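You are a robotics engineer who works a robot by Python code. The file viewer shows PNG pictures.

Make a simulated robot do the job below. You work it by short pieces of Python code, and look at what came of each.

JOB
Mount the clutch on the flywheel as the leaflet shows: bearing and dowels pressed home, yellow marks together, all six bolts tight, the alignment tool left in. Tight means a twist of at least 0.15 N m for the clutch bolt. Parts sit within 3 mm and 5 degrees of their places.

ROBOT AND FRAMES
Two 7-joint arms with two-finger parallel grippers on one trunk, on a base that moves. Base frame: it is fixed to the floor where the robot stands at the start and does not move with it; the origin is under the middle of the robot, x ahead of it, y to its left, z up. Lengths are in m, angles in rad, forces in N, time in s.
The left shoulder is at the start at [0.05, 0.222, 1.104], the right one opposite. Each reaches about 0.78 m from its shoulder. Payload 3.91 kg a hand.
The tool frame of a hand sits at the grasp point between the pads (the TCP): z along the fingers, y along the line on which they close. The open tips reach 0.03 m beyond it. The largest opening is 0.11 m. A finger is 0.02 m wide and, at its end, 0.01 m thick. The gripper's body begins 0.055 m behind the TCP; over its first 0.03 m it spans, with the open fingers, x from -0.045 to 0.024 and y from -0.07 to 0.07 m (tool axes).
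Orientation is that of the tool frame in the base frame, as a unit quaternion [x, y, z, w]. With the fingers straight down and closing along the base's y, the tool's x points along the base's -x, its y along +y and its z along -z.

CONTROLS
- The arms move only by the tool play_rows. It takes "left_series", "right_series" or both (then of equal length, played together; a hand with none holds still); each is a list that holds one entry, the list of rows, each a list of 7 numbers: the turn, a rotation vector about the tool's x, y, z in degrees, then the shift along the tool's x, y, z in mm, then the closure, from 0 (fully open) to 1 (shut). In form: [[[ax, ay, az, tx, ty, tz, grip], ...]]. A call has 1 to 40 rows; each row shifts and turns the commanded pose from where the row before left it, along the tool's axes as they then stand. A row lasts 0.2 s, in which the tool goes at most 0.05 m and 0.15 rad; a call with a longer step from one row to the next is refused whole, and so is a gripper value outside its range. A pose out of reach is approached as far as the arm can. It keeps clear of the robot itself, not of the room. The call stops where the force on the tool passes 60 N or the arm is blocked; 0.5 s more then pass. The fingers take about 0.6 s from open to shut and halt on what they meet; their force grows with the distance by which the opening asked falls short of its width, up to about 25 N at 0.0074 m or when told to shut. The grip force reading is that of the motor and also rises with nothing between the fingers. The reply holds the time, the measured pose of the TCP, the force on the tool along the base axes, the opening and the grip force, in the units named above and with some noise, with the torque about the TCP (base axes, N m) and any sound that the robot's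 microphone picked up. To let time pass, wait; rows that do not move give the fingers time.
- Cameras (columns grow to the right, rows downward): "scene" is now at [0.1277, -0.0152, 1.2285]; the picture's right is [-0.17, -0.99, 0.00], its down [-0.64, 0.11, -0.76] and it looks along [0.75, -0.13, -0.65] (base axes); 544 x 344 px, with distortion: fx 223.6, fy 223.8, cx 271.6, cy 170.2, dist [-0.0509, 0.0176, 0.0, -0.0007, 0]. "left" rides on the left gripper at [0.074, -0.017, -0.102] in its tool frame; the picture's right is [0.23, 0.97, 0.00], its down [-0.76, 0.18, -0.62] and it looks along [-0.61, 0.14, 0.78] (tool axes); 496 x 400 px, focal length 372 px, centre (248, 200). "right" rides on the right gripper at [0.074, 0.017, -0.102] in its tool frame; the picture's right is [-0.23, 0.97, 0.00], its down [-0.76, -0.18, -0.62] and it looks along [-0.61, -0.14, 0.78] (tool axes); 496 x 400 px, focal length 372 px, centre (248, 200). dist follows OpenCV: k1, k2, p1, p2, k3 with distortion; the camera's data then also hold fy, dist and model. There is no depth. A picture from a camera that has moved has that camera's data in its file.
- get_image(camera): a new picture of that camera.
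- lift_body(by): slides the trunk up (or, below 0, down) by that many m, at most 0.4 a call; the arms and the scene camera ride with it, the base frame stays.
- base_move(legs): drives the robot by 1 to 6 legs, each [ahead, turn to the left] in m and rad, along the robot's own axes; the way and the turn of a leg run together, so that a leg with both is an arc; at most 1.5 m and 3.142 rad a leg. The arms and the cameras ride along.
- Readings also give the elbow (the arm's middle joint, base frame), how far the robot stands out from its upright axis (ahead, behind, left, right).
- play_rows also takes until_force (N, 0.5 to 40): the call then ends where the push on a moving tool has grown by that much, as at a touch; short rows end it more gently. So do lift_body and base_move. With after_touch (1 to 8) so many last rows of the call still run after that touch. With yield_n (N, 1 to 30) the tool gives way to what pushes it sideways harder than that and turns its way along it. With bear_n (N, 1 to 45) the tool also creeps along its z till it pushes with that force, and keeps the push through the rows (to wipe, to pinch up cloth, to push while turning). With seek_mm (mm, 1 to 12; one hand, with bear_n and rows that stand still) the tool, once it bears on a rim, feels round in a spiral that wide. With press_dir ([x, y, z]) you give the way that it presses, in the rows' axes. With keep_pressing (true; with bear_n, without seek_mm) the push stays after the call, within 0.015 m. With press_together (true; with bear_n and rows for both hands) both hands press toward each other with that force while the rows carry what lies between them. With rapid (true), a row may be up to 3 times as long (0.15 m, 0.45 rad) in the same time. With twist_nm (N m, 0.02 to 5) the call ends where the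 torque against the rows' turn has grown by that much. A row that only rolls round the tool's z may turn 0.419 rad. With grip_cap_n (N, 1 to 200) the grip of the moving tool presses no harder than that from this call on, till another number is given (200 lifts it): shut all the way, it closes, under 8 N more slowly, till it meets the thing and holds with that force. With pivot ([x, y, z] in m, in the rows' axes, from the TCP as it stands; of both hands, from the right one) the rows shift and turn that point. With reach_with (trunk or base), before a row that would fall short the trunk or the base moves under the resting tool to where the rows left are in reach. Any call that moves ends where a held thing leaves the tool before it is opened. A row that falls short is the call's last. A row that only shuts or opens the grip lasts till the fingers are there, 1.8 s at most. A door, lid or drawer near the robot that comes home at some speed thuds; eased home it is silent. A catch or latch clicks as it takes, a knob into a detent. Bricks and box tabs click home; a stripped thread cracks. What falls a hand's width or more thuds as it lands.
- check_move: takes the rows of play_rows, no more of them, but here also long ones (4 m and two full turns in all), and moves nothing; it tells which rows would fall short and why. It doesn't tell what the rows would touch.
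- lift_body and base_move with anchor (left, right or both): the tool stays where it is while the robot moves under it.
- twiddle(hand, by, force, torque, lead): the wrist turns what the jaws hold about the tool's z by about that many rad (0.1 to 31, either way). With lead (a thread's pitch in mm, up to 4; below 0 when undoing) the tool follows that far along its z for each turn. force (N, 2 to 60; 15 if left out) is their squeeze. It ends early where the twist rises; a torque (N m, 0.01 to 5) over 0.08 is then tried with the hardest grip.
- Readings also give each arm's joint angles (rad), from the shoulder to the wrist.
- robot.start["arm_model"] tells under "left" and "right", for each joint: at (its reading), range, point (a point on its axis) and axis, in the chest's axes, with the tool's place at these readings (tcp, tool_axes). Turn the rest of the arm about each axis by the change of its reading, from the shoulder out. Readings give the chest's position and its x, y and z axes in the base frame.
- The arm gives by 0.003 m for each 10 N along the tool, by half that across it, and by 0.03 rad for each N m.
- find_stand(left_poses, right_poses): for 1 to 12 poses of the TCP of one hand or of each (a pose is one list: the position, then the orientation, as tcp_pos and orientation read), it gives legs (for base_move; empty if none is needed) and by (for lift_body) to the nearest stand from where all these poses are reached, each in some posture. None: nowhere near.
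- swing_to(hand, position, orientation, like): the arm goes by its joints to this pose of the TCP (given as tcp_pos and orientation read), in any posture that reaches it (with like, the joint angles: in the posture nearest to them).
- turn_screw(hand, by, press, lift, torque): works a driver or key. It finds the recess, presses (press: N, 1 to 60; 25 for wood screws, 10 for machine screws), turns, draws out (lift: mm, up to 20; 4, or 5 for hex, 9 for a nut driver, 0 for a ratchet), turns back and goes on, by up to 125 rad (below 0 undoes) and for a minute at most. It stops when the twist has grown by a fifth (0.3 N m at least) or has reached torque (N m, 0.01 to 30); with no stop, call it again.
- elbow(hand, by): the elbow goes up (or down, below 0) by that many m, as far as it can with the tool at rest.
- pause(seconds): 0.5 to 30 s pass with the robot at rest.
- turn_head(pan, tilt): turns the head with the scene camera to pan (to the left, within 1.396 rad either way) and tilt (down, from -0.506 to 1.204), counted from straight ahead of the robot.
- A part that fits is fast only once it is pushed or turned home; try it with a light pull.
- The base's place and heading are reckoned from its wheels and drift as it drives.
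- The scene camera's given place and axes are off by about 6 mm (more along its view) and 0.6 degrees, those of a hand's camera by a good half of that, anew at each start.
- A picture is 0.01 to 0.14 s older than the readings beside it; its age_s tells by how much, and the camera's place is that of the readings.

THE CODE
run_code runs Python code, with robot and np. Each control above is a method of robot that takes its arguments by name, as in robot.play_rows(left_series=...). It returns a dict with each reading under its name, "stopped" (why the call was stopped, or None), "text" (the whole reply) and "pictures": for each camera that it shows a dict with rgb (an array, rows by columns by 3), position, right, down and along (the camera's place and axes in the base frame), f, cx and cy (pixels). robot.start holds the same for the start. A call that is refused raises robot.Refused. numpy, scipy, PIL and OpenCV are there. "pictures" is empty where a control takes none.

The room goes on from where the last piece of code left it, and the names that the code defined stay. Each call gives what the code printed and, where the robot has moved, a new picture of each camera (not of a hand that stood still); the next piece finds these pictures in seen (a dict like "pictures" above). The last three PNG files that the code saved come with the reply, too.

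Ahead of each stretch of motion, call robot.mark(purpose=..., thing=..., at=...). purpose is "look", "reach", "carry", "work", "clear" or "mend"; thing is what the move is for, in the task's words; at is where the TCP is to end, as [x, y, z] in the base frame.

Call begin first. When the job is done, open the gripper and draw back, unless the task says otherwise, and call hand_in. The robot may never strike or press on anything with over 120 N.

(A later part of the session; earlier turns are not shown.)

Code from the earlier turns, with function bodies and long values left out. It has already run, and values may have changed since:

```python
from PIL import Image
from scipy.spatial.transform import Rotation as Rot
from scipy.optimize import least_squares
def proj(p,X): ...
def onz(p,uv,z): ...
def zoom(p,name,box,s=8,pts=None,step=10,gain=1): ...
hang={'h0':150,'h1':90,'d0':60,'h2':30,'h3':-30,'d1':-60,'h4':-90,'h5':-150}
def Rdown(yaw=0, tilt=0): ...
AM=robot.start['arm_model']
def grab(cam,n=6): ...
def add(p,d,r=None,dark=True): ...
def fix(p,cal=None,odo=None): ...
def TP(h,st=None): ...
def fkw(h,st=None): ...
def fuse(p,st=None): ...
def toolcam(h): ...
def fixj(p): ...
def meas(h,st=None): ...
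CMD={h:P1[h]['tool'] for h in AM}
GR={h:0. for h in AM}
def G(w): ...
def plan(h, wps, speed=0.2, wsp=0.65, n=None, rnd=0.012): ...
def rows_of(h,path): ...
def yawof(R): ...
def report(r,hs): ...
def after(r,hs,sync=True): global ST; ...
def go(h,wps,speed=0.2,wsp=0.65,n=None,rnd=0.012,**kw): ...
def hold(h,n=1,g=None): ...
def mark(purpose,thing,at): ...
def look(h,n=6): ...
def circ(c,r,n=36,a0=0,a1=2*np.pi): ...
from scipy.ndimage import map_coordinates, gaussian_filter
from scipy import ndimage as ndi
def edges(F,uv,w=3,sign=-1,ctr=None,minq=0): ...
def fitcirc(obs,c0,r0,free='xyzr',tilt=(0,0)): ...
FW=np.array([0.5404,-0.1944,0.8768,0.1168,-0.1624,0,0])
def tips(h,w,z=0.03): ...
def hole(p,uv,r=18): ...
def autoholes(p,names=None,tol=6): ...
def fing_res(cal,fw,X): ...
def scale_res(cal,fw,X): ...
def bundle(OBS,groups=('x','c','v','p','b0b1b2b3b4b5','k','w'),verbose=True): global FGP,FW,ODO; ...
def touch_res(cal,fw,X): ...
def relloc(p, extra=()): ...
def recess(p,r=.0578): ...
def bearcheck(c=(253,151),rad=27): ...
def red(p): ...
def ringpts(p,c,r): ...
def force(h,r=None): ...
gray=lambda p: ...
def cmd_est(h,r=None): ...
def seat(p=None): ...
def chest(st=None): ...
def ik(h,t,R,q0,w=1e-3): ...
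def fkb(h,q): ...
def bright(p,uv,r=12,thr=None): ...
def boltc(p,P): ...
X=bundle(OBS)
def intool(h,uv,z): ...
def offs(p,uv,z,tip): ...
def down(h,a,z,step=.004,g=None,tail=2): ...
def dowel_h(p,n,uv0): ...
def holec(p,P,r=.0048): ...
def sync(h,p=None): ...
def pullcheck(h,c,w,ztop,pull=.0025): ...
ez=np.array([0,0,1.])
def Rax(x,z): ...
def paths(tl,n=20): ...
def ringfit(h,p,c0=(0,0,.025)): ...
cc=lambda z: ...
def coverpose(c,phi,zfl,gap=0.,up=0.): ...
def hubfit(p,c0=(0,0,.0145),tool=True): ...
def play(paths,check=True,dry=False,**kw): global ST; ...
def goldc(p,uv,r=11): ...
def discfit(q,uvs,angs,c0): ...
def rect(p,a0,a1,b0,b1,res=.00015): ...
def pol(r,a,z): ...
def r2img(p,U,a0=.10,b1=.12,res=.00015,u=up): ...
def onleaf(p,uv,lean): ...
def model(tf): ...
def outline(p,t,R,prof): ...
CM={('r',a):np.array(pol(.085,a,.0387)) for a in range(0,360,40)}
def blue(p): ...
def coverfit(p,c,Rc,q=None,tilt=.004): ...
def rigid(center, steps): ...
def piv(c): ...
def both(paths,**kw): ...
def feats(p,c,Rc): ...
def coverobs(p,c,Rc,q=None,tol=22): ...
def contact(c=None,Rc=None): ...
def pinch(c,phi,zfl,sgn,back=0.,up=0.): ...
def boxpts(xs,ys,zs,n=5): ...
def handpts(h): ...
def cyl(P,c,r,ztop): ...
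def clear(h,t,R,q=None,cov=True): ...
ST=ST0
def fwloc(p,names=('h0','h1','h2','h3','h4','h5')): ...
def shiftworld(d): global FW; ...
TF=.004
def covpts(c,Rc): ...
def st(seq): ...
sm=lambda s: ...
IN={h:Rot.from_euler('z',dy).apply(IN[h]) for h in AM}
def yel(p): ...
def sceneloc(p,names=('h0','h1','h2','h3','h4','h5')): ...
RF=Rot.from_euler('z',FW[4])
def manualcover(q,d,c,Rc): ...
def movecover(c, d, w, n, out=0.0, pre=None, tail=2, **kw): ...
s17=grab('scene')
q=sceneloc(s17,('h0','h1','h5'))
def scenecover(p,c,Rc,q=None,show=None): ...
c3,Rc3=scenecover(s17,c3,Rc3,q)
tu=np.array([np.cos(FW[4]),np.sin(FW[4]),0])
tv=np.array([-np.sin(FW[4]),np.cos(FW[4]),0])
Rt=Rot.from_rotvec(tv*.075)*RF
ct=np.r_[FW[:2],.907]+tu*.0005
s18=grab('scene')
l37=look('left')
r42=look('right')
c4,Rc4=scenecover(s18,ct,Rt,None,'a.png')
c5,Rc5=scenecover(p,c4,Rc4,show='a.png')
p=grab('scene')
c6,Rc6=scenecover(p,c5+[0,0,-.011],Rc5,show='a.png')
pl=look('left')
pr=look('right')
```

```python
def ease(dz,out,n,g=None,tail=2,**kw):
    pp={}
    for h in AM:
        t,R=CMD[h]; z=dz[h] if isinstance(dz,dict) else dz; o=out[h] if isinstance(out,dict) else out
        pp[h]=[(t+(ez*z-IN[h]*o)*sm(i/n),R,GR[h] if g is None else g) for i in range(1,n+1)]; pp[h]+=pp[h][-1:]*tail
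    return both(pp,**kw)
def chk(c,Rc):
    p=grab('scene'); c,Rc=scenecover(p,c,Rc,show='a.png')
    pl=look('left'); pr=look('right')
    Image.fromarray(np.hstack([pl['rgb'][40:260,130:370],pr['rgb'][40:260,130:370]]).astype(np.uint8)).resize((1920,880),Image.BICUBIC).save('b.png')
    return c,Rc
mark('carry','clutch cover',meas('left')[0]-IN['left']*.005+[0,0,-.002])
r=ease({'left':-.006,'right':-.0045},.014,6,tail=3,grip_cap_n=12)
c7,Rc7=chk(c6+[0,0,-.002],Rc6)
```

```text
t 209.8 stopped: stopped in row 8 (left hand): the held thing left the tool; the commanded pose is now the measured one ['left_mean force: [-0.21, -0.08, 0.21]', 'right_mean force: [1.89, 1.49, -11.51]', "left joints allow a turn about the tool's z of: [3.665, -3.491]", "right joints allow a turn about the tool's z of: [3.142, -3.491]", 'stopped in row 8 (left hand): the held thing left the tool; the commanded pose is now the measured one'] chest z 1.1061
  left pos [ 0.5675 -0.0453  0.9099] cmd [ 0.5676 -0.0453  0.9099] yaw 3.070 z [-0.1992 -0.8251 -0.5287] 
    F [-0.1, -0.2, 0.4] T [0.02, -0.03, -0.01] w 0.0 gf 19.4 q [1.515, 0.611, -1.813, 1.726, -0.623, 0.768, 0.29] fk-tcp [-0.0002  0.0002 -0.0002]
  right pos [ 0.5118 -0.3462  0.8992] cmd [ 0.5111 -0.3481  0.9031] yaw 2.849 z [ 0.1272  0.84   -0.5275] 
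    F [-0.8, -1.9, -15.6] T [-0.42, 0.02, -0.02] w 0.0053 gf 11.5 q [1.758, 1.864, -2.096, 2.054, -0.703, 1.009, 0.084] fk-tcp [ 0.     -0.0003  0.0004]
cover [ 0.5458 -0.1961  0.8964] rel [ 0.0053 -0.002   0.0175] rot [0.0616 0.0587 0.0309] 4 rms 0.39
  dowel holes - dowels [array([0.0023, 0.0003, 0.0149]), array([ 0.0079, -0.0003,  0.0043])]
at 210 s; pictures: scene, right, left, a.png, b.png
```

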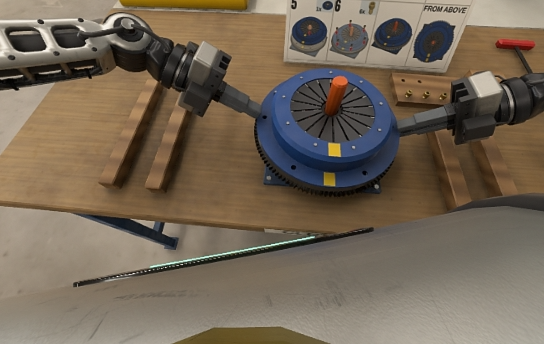

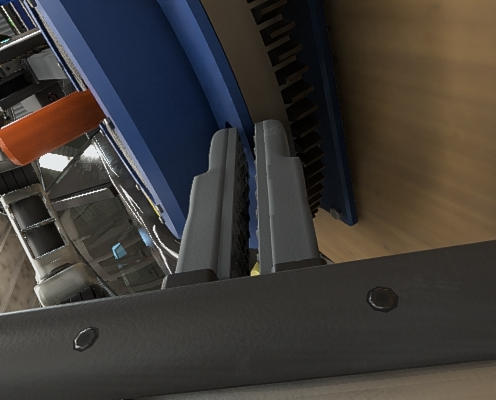

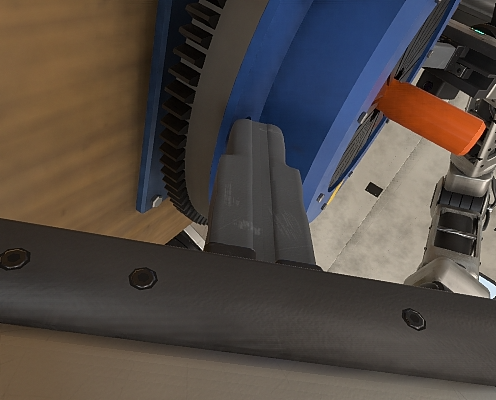

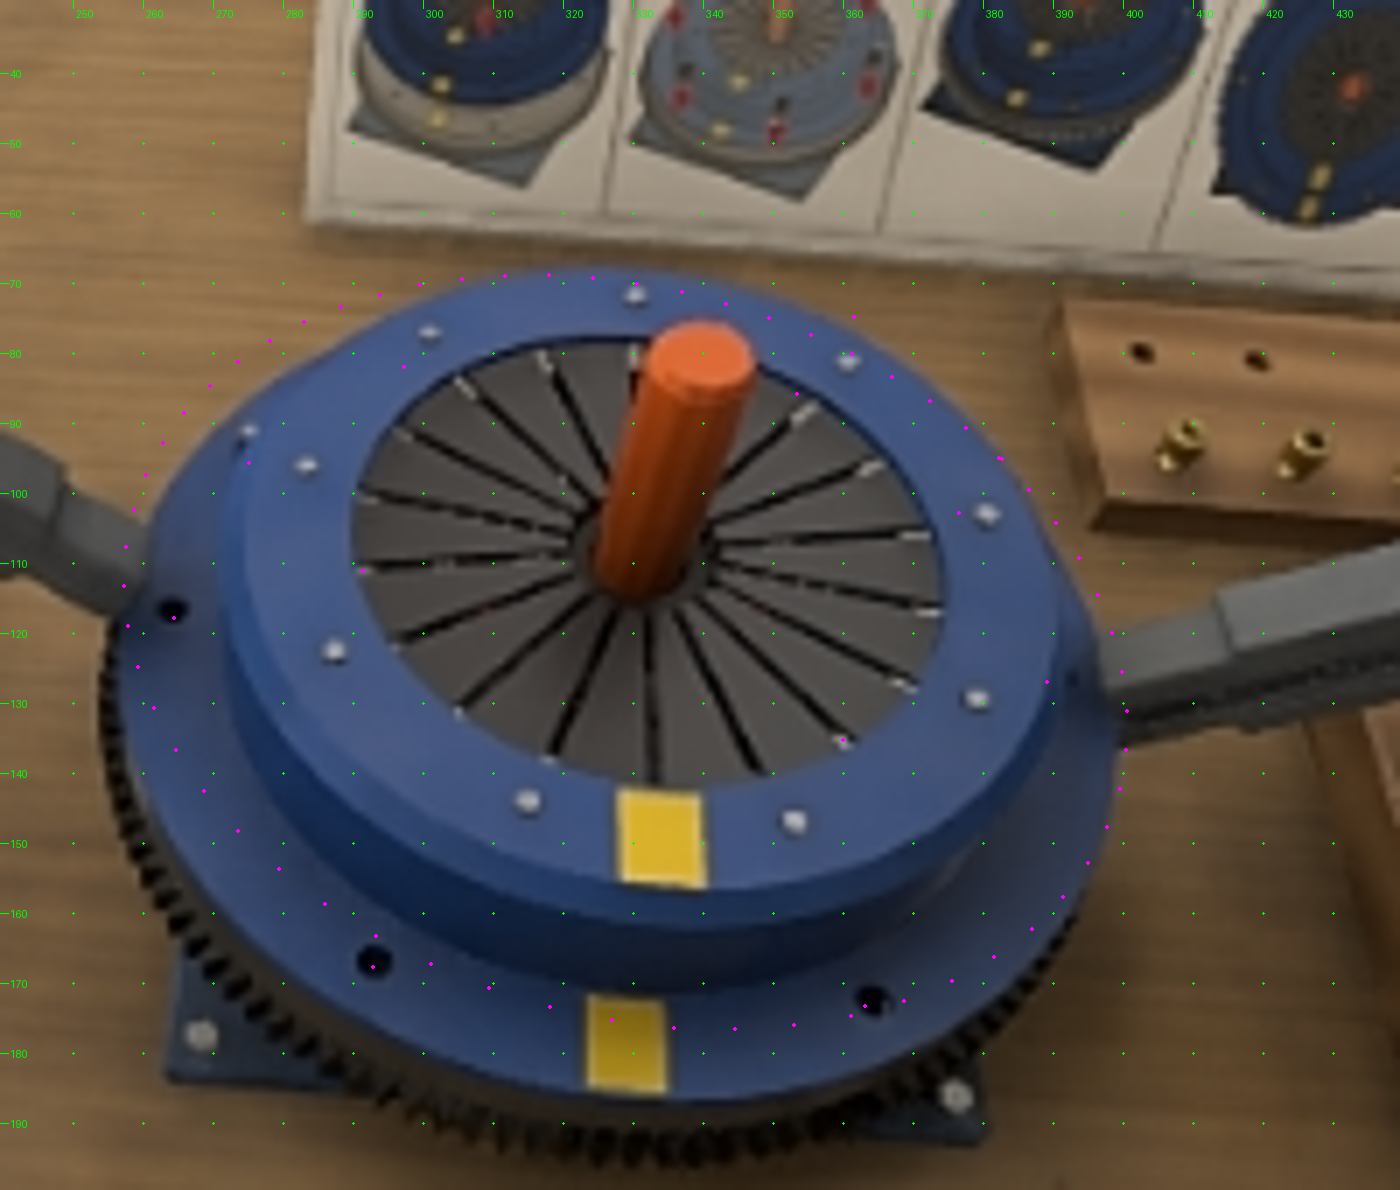

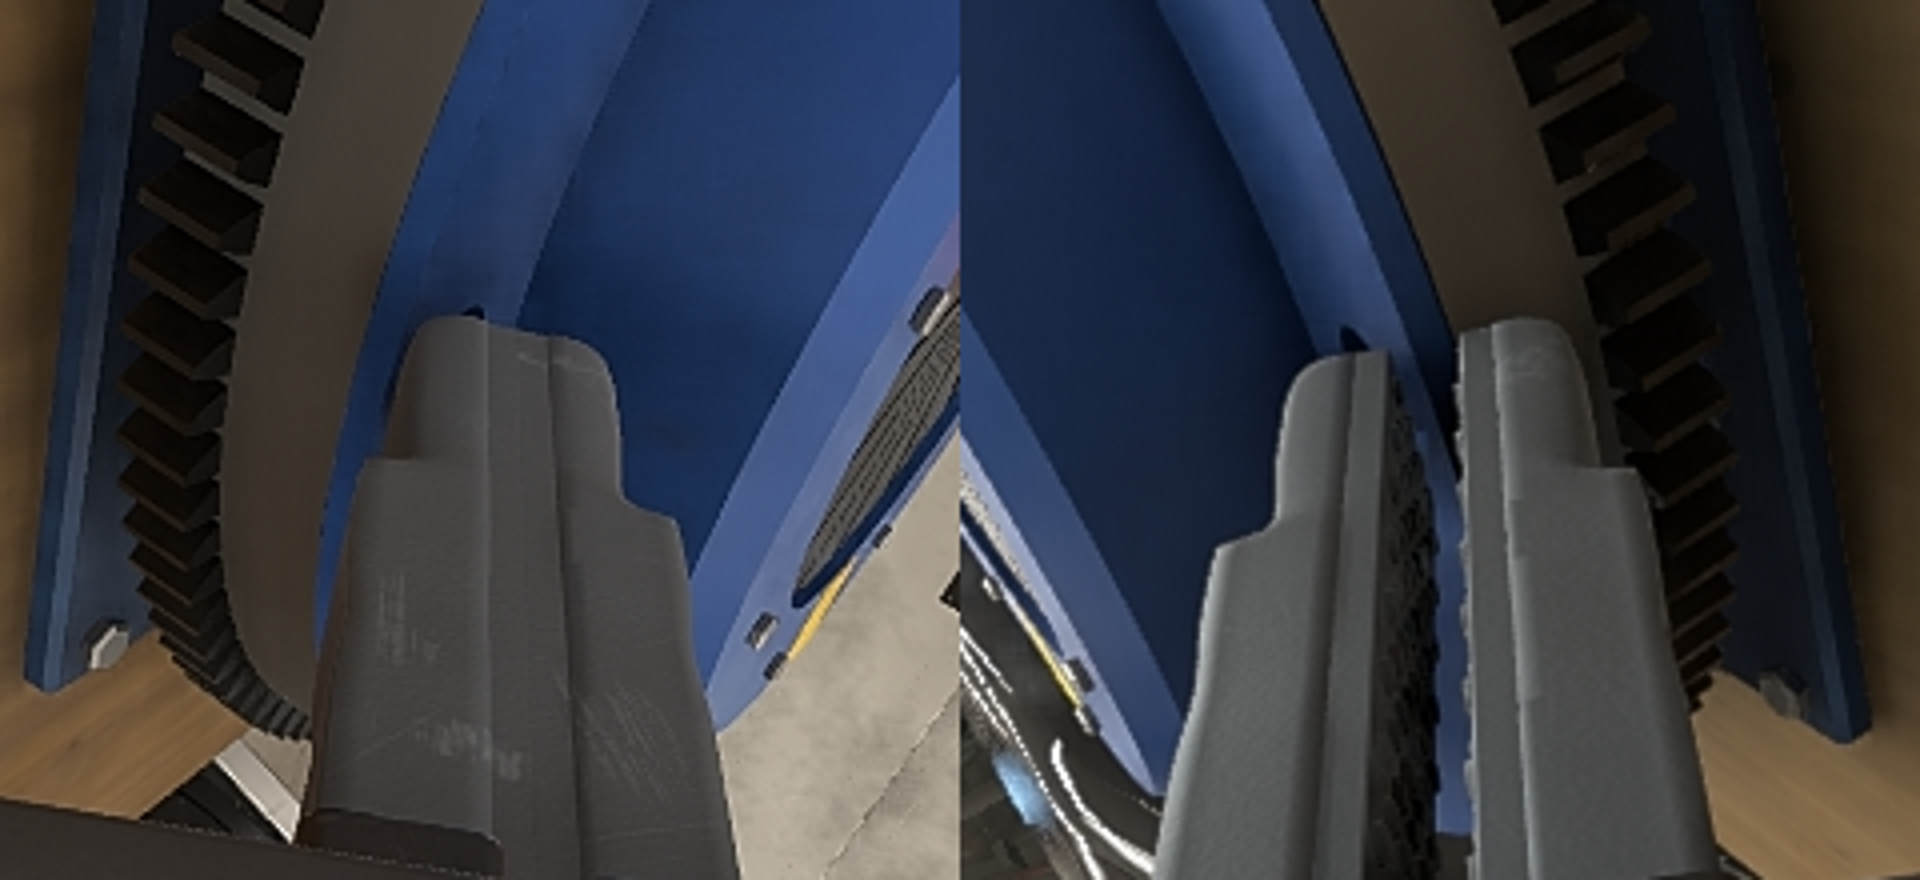

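```python
p=grab('scene'); c7,Rc7=scenecover(p,FW[:3]+[0,0,.005],RF)
t,R=CMD['right']; o=-IN['right']
mark('carry','clutch cover',t+o*.002-ez*.007)
path=[(t+(o*.0015-ez*.007)*sm(i/3),R,1.) for i in range(1,4)]
path+=[(t+o*.003-ez*.007,R,G(.010)),(t+o*.006-ez*.006,R,G(.014)),(t+o*.012-ez*.003,R,G(.016)),(t+o*.018+ez*.001,R,G(.016))]
r=both({'right':path})
c8,Rc8=chk(FW[:3]+[0,0,.004],RF)
```

```text
cover [ 0.5396 -0.194   0.8839] rel [-0.001   0.      0.0051] rot [-0.0035 -0.0011 -0.0015] 13 rms 0.24
  dowel holes - dowels [array([-0.0007, -0.0002,  0.0008]), array([-0.0013, -0.0001,  0.0015])]
t 211.6 stopped: None ["right joints allow a turn about the tool's z of: [3.142, -3.491]"] chest z 1.1072
  right pos [ 0.5088 -0.3624  0.9062] cmd [ 0.5088 -0.3624  0.9062] yaw 2.840 z [ 0.1299  0.8482 -0.5135] 
    F [-0.3, -0.2, -0.3] T [0.01, 0.0, -0.02] w 0.0159 gf 0.1 q [1.754, 1.895, -2.07, 2.011, -0.672, 1.08, 0.047] fk-tcp [ 0.0003 -0.0001  0.0002]
cover [ 0.5406 -0.1943  0.8829] rel [ 0.     -0.0003  0.0041] rot [-0.0001 -0.0053  0.0014] 13 rms 0.22
  dowel holes - dowels [array([ 0.    , -0.0002,  0.0005]), array([ 0.    , -0.0003,  0.0003])]
at 212 s; pictures: scene, right, a.png, b.png
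```

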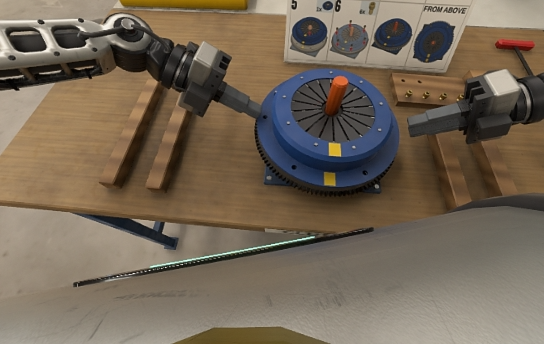

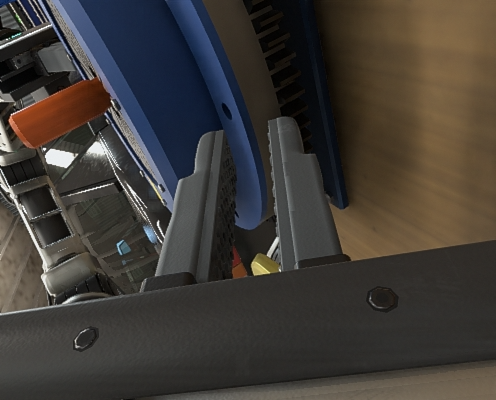

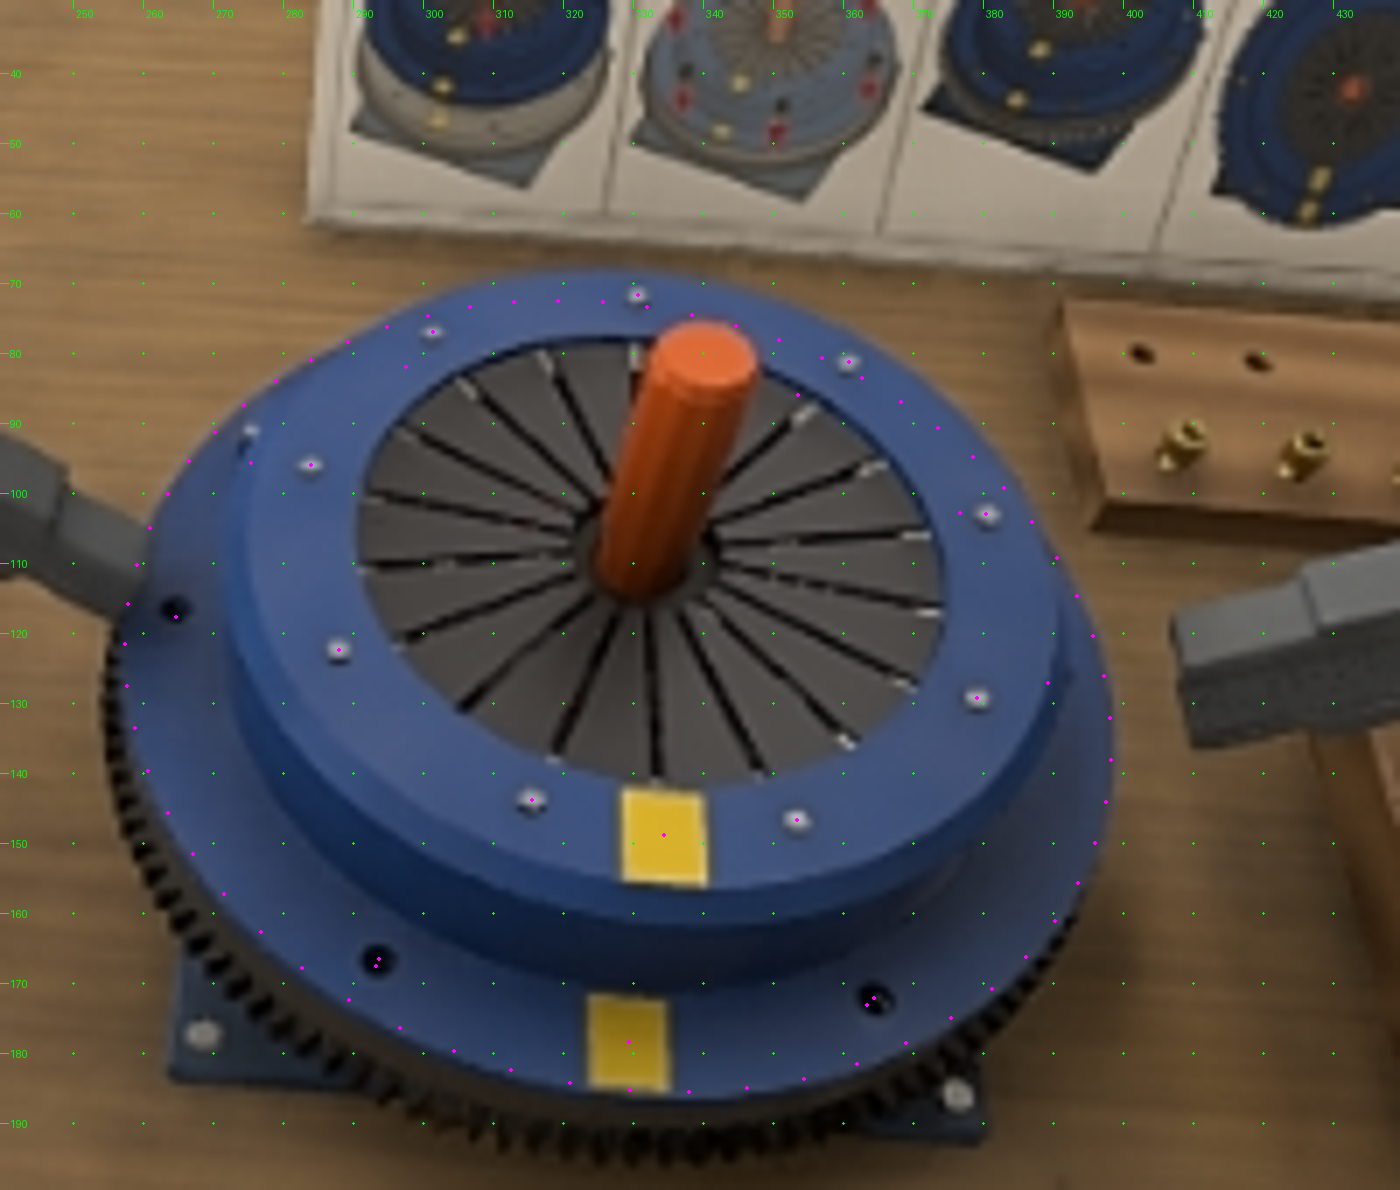

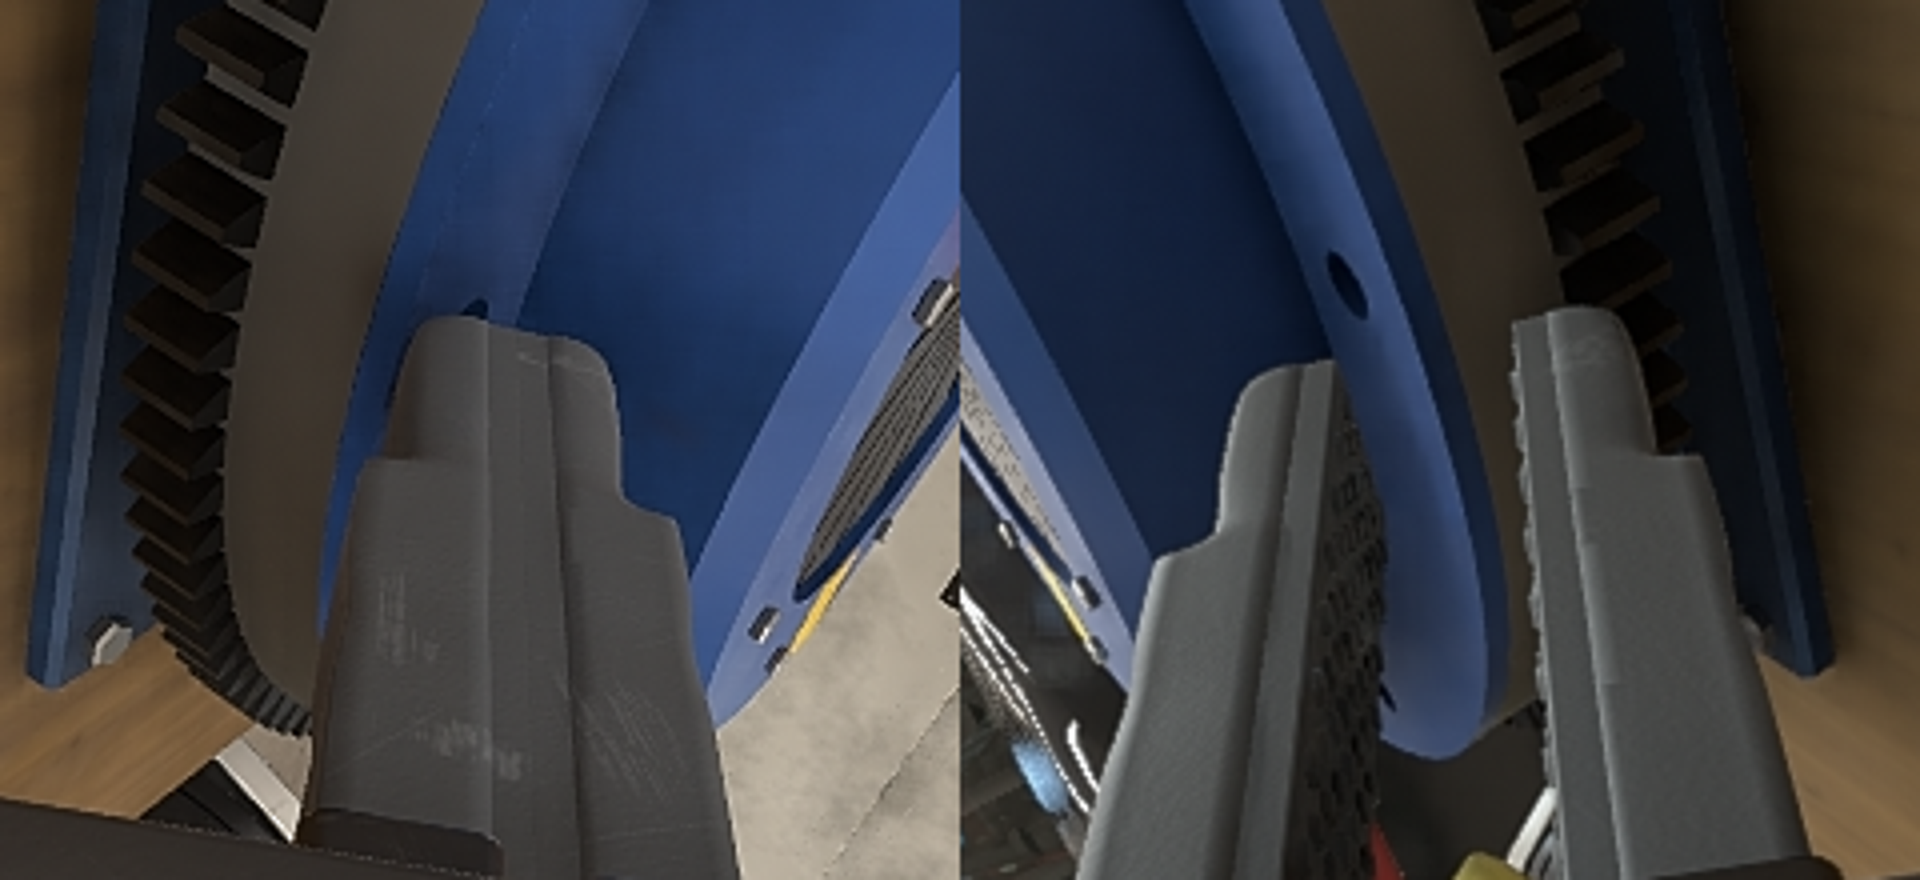

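```python
print({k:np.round(v,4) for k,v in X.items()})
print([ (j['range']) for j in AM['right']['joints']] if 'joints' in AM['right'] else AM['right'].keys())
p=grab('scene'); zoom(p,'a.png',(440,10,544,130),10)
```

```text
{'b0': array([ 0.6419, -0.4133,  0.8468]), 'b1': array([ 0.6355, -0.4529,  0.8467]), 'b2': array([ 0.6291, -0.4924,  0.8468]), 'b3': array([ 0.6227, -0.5319,  0.8468]), 'b4': array([ 0.6166, -0.5713,  0.8468]), 'b5': array([ 0.61  , -0.6108,  0.8467]), 'bear': array([0.8311, 0.0837, 0.8288]), 'c0': array([0.6446, 0.0516, 0.8535]), 'c1': array([0.5281, 0.05  , 0.8534]), 'c2': array([0.4684, 0.15  , 0.8534]), 'c3': array([0.5253, 0.2517, 0.8534]), 'hub': array([ 0.4393, -0.4711,  0.8813]), 'k0': array([ 0.6261, -0.3855,  0.8351]), 'k1': array([ 0.5857, -0.6318,  0.8352]), 'leaf': array([ 0.7938, -0.1395,  0.8218]), 'pl': array([ 0.4575, -0.0794,  0.8314]), 'pr': array([ 0.4252, -0.2767,  0.8313]), 'v1': array([0.5321, 0.0867, 0.8921]), 'v2': array([0.5025, 0.1364, 0.8921]), 'v3': array([0.5871, 0.0675, 0.8921]), 'v4': array([0.6413, 0.088 , 0.8921]), 'v5': array([0.6695, 0.1387, 0.892 ]), 'v6': array([0.6585, 0.1955, 0.8921]), 'v7': array([0.6134, 0.2321, 0.8921]), 'v8': array([0.5557, 0.2314, 0.8921]), 'v9': array([0.5119, 0.1936, 0.8921]), 'w0': array([ 0.6914, -0.4215,  0.8501]), 'w1': array([ 0.685 , -0.4611,  0.85  ]), 'x0': array([ 0.586 , -0.2012,  0.8781]), 'x120': array([ 0.5243, -0.1511,  0.8781]), 'x180': array([ 0.4954, -0.1866,  0.878 ]), 'x240': array([ 0.5115, -0.2297,  0.878 ]), 'x300': array([ 0.5569, -0.237 ,  0.878 ]), 'x60': array([ 0.5698, -0.1583,  0.8781]), 'y1': array([ 0.4399, -0.1683,  0.8805]), 'y2': array([ 0.437 , -0.1867,  0.8804]), '_fg': array([0.0008, 0.0098, 0.0297]), 'h0': array([ 0.4499, -0.1201,  0.8788]), 'h1': array([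 0.5593, -0.0786,  0.8788]), 'd0': array([ 0.6144, -0.1033,  0.8788]), 'h2': array([ 0.6499, -0.1525,  0.8788]), 'h3': array([ 0.6312, -0.268 ,  0.8788]), 'd1': array([ 0.5822, -0.3033,  0.8788]), 'h4': array([ 0.5218, -0.3095,  0.8788]), 'h5': array([ 0.4312, -0.2355,  0.8788])}
dict_keys(['at', 'range', 'point', 'axis', 'slides', 'tcp', 'tool_axes'])
at 212 s; pictures: a.png
```

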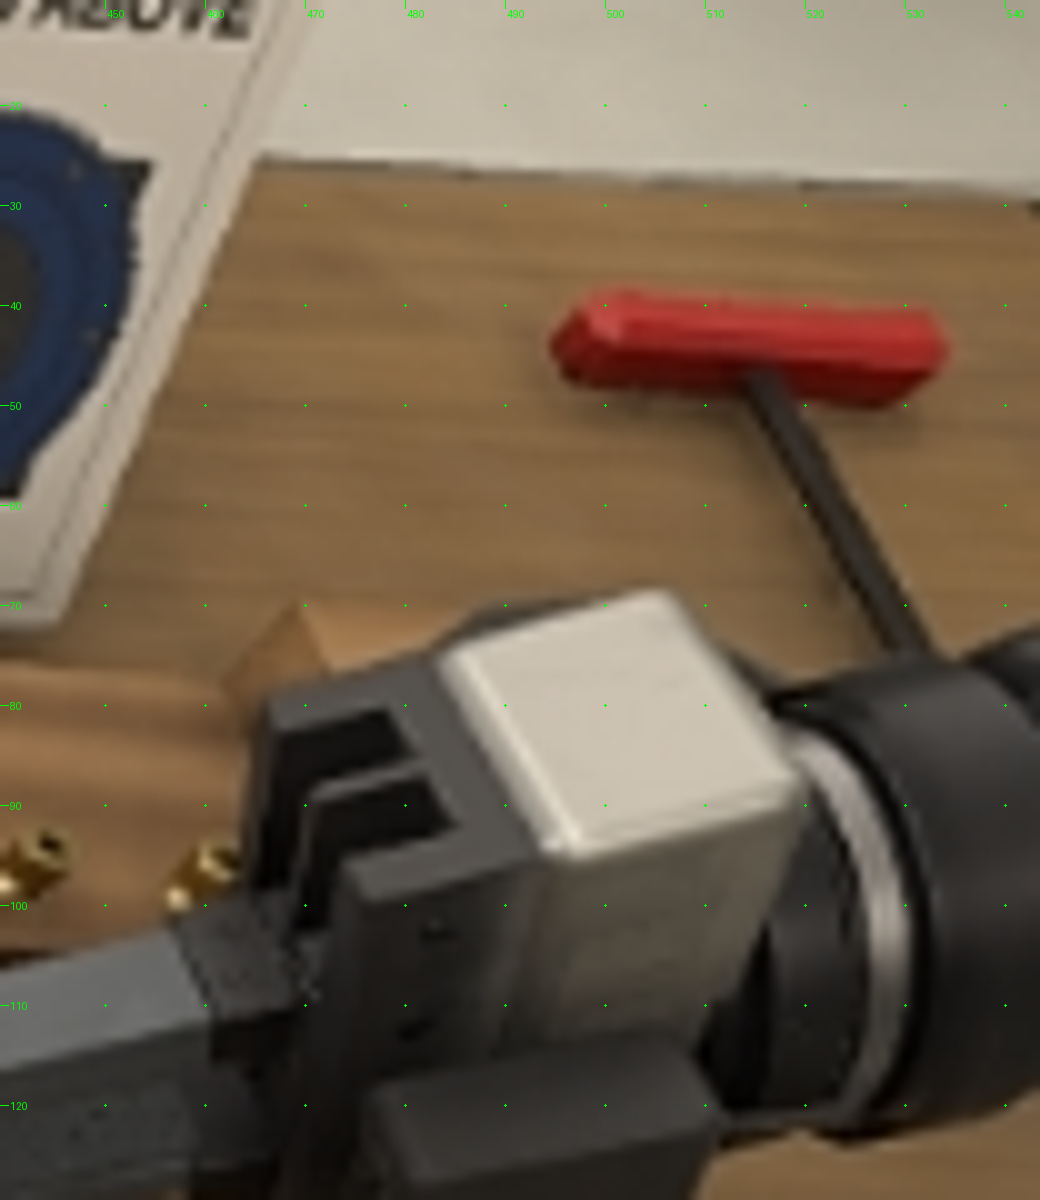

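```python
cm=FW[:3].copy(); zf=FW[2]+.004
HA={f'h{i}':FW[4]+np.radians(a) for i,a in enumerate([150,90,30,-30,-90,-150])}
YW={'h4':HA['h4']-np.pi,'h3':HA['h3']-np.pi,'h2':HA['h2']-np.pi,'h1':HA['h1']-np.pi,'h0':HA['h0']-np.pi,'h5':HA['h5']+np.pi}
print(YW, AM['right']['range'])
def sim(h,path,q=None,pr=True,cl=True):
    q=np.array(ST[h+'_joint angles']) if q is None else q; worst={}; em=0; Q=[]
    for t,R,g in path:
        q,e=ik(h,t,R,q); em=max(em,e); Q.append(q)
        if cl:
            for k,v in clear(h,t,R,q).items(): worst[k]=min(worst.get(k,9),v)
    if pr: print(h,len(path),'q',q.round(2),'err %.4f'%em,worst)
    return q
t,R=CMD['right']; b=X['b0']
wp=[(t-IN['right']*.01+ez*.02,None,None),(b+[-.01,0,.09],Rdown(-3.5,0),G(.026)),(b+[0,0,.0305+.02],Rdown(-3.6),None)]
pr_=plan('right',wp,speed=.2,wsp=.6); q=sim('right',pr_)
for k,bk in zip(['h3','h4','h2','h1','h0','h5'],['b0','b1','b2','b3','b4','b5']):
    for tt in (X[bk]+[0,0,.022],X[k]+[0,0,.07]):
        y0=yawof(Rot.from_matrix(fkb('right',q)[1])); t0=fkb('right',q)[0]; d=(YW[k]-y0+np.pi)%(2*np.pi)-np.pi
        q=sim('right',[(t0+(tt-t0)*s,Rdown(y0+d*s),0) for s in np.linspace(0,1,8)],q,cl=False)
    print(k,clear('right',X[k]+[0,0,.04],Rdown(YW[k]),q))
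```

```text
{'h4': np.float64(-4.873359321428264), 'h3': np.float64(-3.826161770231667), 'h2': np.float64(-2.7789642190350694), 'h1': np.float64(-1.7317666678384716), 'h0': np.float64(-0.6845691166418737), 'h5': np.float64(0.3626284345547237)} [[-1.15192, 2.96706], [-0.40143, 2.56563], [-2.56563, 2.56563], [0.03491, 2.51327], [-2.86234, 2.86234], [-2.00713, 2.00713], [-3.00197, 3.00197]]
right 12 q [ 1.73  1.28 -1.83  1.74 -1.54  1.46  1.02] err 0.0000 {'table': 0.063, 'fly': 0.078, 'tool': 0.136, 'leaf': 0.082, 'cover': 0.065, 'arm-tool': 0.208}
right 8 q [ 1.68  1.27 -1.86  1.73 -1.57  1.38  1.25] err 0.0000 {}
right 8 q [ 1.81  0.98 -1.76  1.88 -1.44  1.54  1.68] err 0.0000 {}
h3 {'table': 0.154, 'fly': 0.08, 'tool': 0.057, 'leaf': 0.128, 'cover': 0.051, 'arm-tool': 0.147}
right 8 q [ 1.69  1.34 -1.87  1.69 -1.56  1.39  2.18] err 0.0000 {}
right 8 q [ 1.86  1.33 -1.76  2.32 -1.45  1.6   2.83] err 0.0000 {}
h4 {'table': 0.154, 'fly': 0.08, 'tool': 0.057, 'leaf': 0.221, 'cover': 0.051, 'arm-tool': 0.147}
right 8 q [ 1.7   1.41 -1.88  1.63 -1.56  1.39 -0.04] err 0.0000 {}
right 8 q [ 1.78  0.61 -1.74  1.7  -1.41  1.5   0.81] err 0.0000 {}
h2 {'table': 0.154, 'fly': 0.08, 'tool': 0.057, 'leaf': 0.113, 'cover': 0.051, 'arm-tool': 0.133}
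right 8 q [ 1.69  1.45 -1.87  1.55 -1.55  1.4  -1.21] err 0.0000 {}
right 8 q [ 1.78  0.45 -1.69  1.92 -1.4   1.48  0.15] err 0.0000 {}
h1 {'table': 0.154, 'fly': 0.08, 'tool': 0.057, 'leaf': 0.221, 'cover': 0.051, 'arm-tool': 0.124}
right 8 q [ 1.68  1.49 -1.86  1.45 -1.54  1.4  -2.39] err 0.0000 {}
right 8 q [ 1.81  0.57 -1.65  2.38 -1.4   1.46 -0.56] err 0.0000 {}
h0 {'table': 0.154, 'fly': 0.095, 'tool': 0.057, 'leaf': 0.306, 'cover': 0.051, 'arm-tool': 0.133}
right 8 q [-0.33  1.87 -0.16  1.73 -1.57  1.02 -3.  ] err 0.0941 {}
right 8 q [-0.93  2.15  1.06  2.51 -1.28  1.35 -2.  ] err 0.0377 {}
h5 {'table': 0.154, 'fly': 0.095, 'tool': 0.057, 'leaf': 0.306, 'cover': 0.051, 'arm-tool': 0.134}
at 212 s; pictures: none, as the robot has not moved
```

```python
t,R=CMD['right']; b=X['b0']
wp=[(t-IN['right']*.01+ez*.02,None,None),(b+[-.008,0,.085],Rdown(-3.5,0),G(.026)),(b+[0,0,.0305+.008],Rdown(-3.6),None)]
pr_=plan('right',wp,speed=.2,wsp=.6)
tl,Rl=CMD['left']; PARK=np.array([.56,.10,1.02])
pl_=plan('left',[(tl-IN['left']*.03+ez*.025,None,None),(PARK,None,G(.045))],n=len(pr_))
sim('left',pl_)
mark('reach','clutch bolt',pr_[-1][0])
r=play({'right':pr_,'left':pl_},grip_cap_n=200)
p=look('right'); q=fix(p); uv,rr,e=boltc(p,b); print(uv,rr,e,proj(q,b)); d=offs(p,uv,b[2],[0,0,.027])
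u,v=uv.astype(int); zoom(p,'a.png',(u-70,v-60,u+70,v+70),8,proj(q,circ(onz(q,uv,b[2]),rr,24)),gain=1.4)
```

```text
left 12 q [ 1.72  1.   -1.72  1.77 -0.51  1.2   0.28] err 0.0000 {'table': 0.06, 'fly': 0.097, 'tool': 0.155, 'leaf': 1.0, 'cover': 0.095, 'arm-tool': 0.262}
t 214.5 stopped: None ["left joints allow a turn about the tool's z of: [3.491, -3.142]", "right joints allow a turn about the tool's z of: [1.92, -4.014]"] chest z 1.105
  right pos [ 0.6421 -0.4101  0.8849] cmd [ 0.6419 -0.4133  0.8853] yaw 2.684 z [-0.0047  0.0141 -0.9999] 
    F [-0.2, 0.2, 0.2] T [0.0, 0.0, -0.02] w 0.025 gf 0.1 q [1.693, 1.269, -1.819, 1.731, -1.541, 1.431, 1.021] fk-tcp [ 0.0011 -0.0001 -0.0006]
  left pos [0.5593 0.1017 1.0198] cmd [0.56 0.1  1.02] yaw 3.076 z [-0.1945 -0.8263 -0.5285] 
    F [0.4, 0.7, 0.0] T [0.01, -0.01, 0.05] w 0.0451 gf 0.0 q [1.703, 1.007, -1.696, 1.768, -0.522, 1.206, 0.293] fk-tcp [ 0.0003  0.0001 -0.0017]
[257.9472 133.2361] 0.0063180411909553825 0.116 [257.8127 130.9645]
hole [ 0.6411 -0.4127  0.8468] offset [-0.0009 -0.0029 -0.0114]
at 214 s; pictures: scene, right, left, a.png
```

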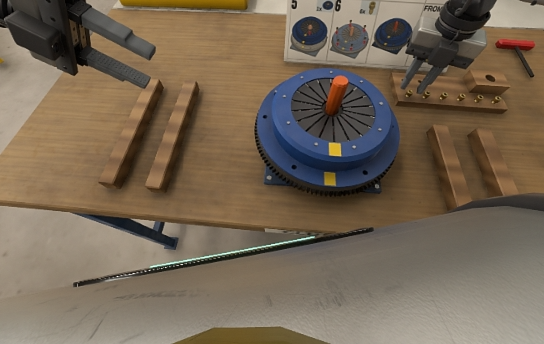

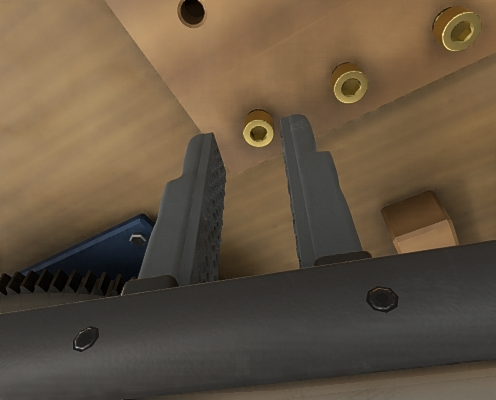

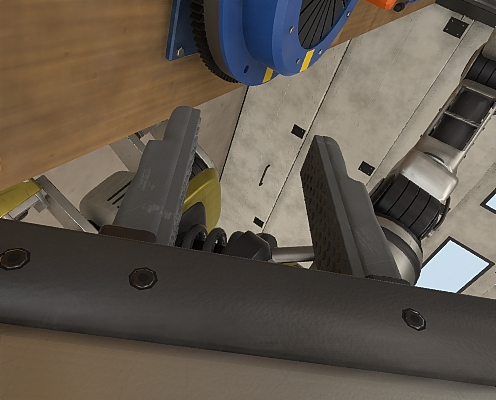

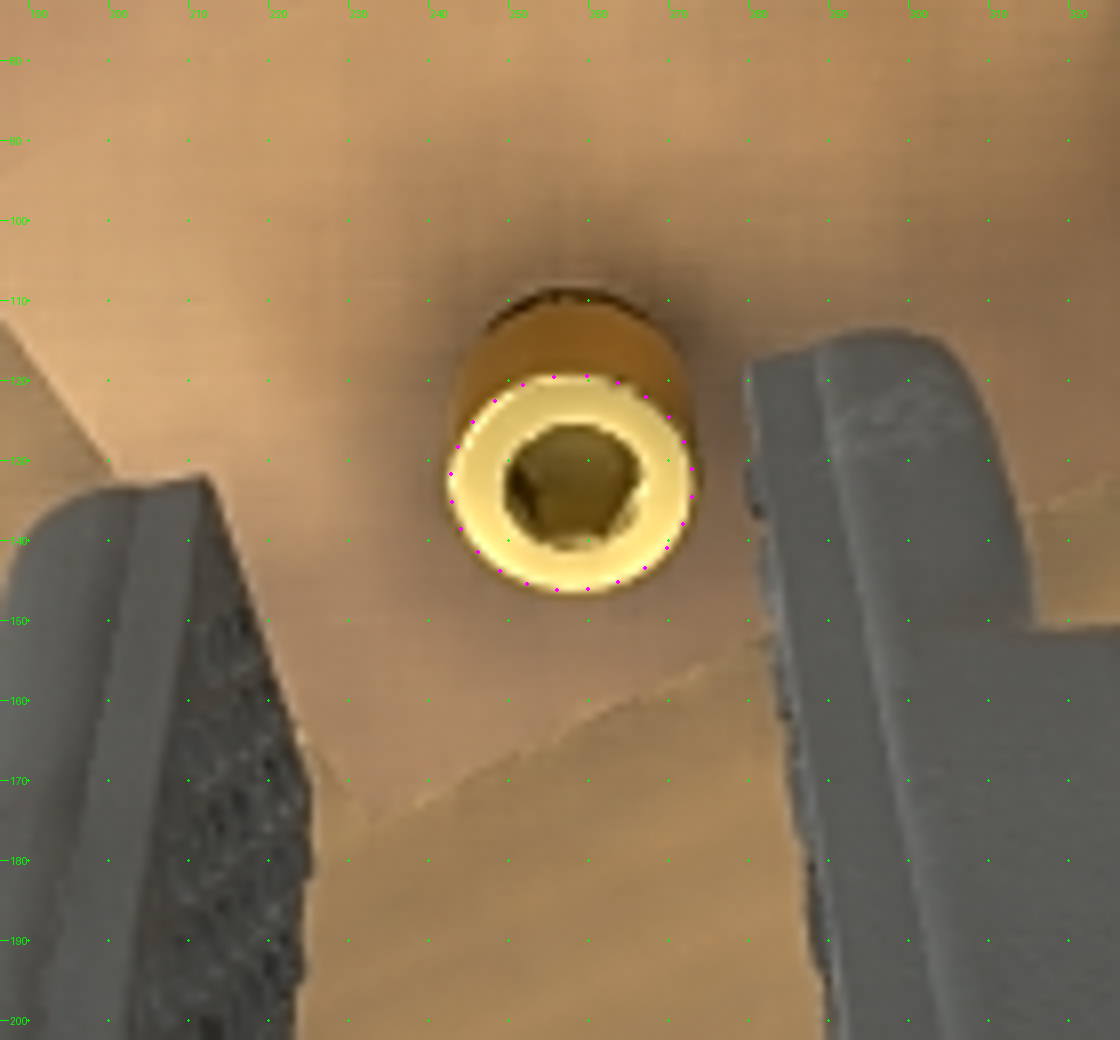

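```python
h='right'
def pickbolt(bk,yaw,lift=.022):
    h='right'; b=X[bk]; p=look(h,8); CMD[h]=p['tool']; q=fix(p); uv,rr,e=boltc(p,b); B=onz(q,uv,b[2]); print('bolt',B,B-b,round(rr,4),e)
    assert np.linalg.norm(B-b)<.003 and e<.35
    R=Rdown(yaw); c=B+[0,0,.0305-.0092]
    mark('reach','clutch bolt',c)
    path=[(c+[0,0,.011],R,GR[h]),(c+[0,0,.003],R,GR[h]),(c,R,G(.021)),(c,R,1.),(c,R,1.)]
    r=play({h:path}); assert not r['stopped'] and .0095<r[h+'_gripper_width']<.0135
    return c,R
c,R=pickbolt('b0',-3.6)
mark('carry','clutch bolt',X['h3']+[0,0,.06])
r=play({h:[(c+[0,0,z],R,1.) for z in (.004,.012,.024,.036)]})
p=look(h); zoom(p,'a.png',(190,90,330,220),8,proj(fix(toolcam(h)),np.r_[circ([0,0,.0213],.0065,24),circ([0,0,.0453],.004,16)]),gain=1.4)
ps=grab('scene'); zoom(ps,'b.png',(385,50,445,110),16)
```

```text
bolt [ 0.6411 -0.4127  0.8468] [-0.0009  0.0006  0.    ] 0.0063 0.117
t 216.0 stopped: None ['left_mean force: [0.13, -0.19, 0.28]', 'right_mean force: [0.57, -0.02, -0.15]', "right joints allow a turn about the tool's z of: [1.92, -4.014]"] chest z 1.1049
  right pos [ 0.6415 -0.4122  0.8677] cmd [ 0.6411 -0.4127  0.8681] yaw 2.686 z [ 0.0039  0.0045 -1.    ] 
    F [0.6, 0.4, 0.6] T [-0.02, -0.02, 0.03] w 0.0121 gf 25.2 q [1.656, 1.271, -1.831, 1.735, -1.573, 1.386, 1.025] fk-tcp [-0.0004 -0.0004 -0.0013]
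t 217.2 stopped: None ["right joints allow a turn about the tool's z of: [1.92, -4.014]"] chest z 1.1049
  right pos [ 0.6404 -0.4124  0.9038] cmd [ 0.6411 -0.4127  0.9041] yaw 2.685 z [ 0.0025  0.0051 -1.    ] 
    F [0.3, 0.2, 0.0] T [-0.06, -0.02, 0.03] w 0.0121 gf 24.9 q [1.714, 1.285, -1.782, 1.749, -1.541, 1.487, 1.025] fk-tcp [ 0.0007 -0.0004 -0.0015]
at 217 s; pictures: scene, right, a.png, b.png
```

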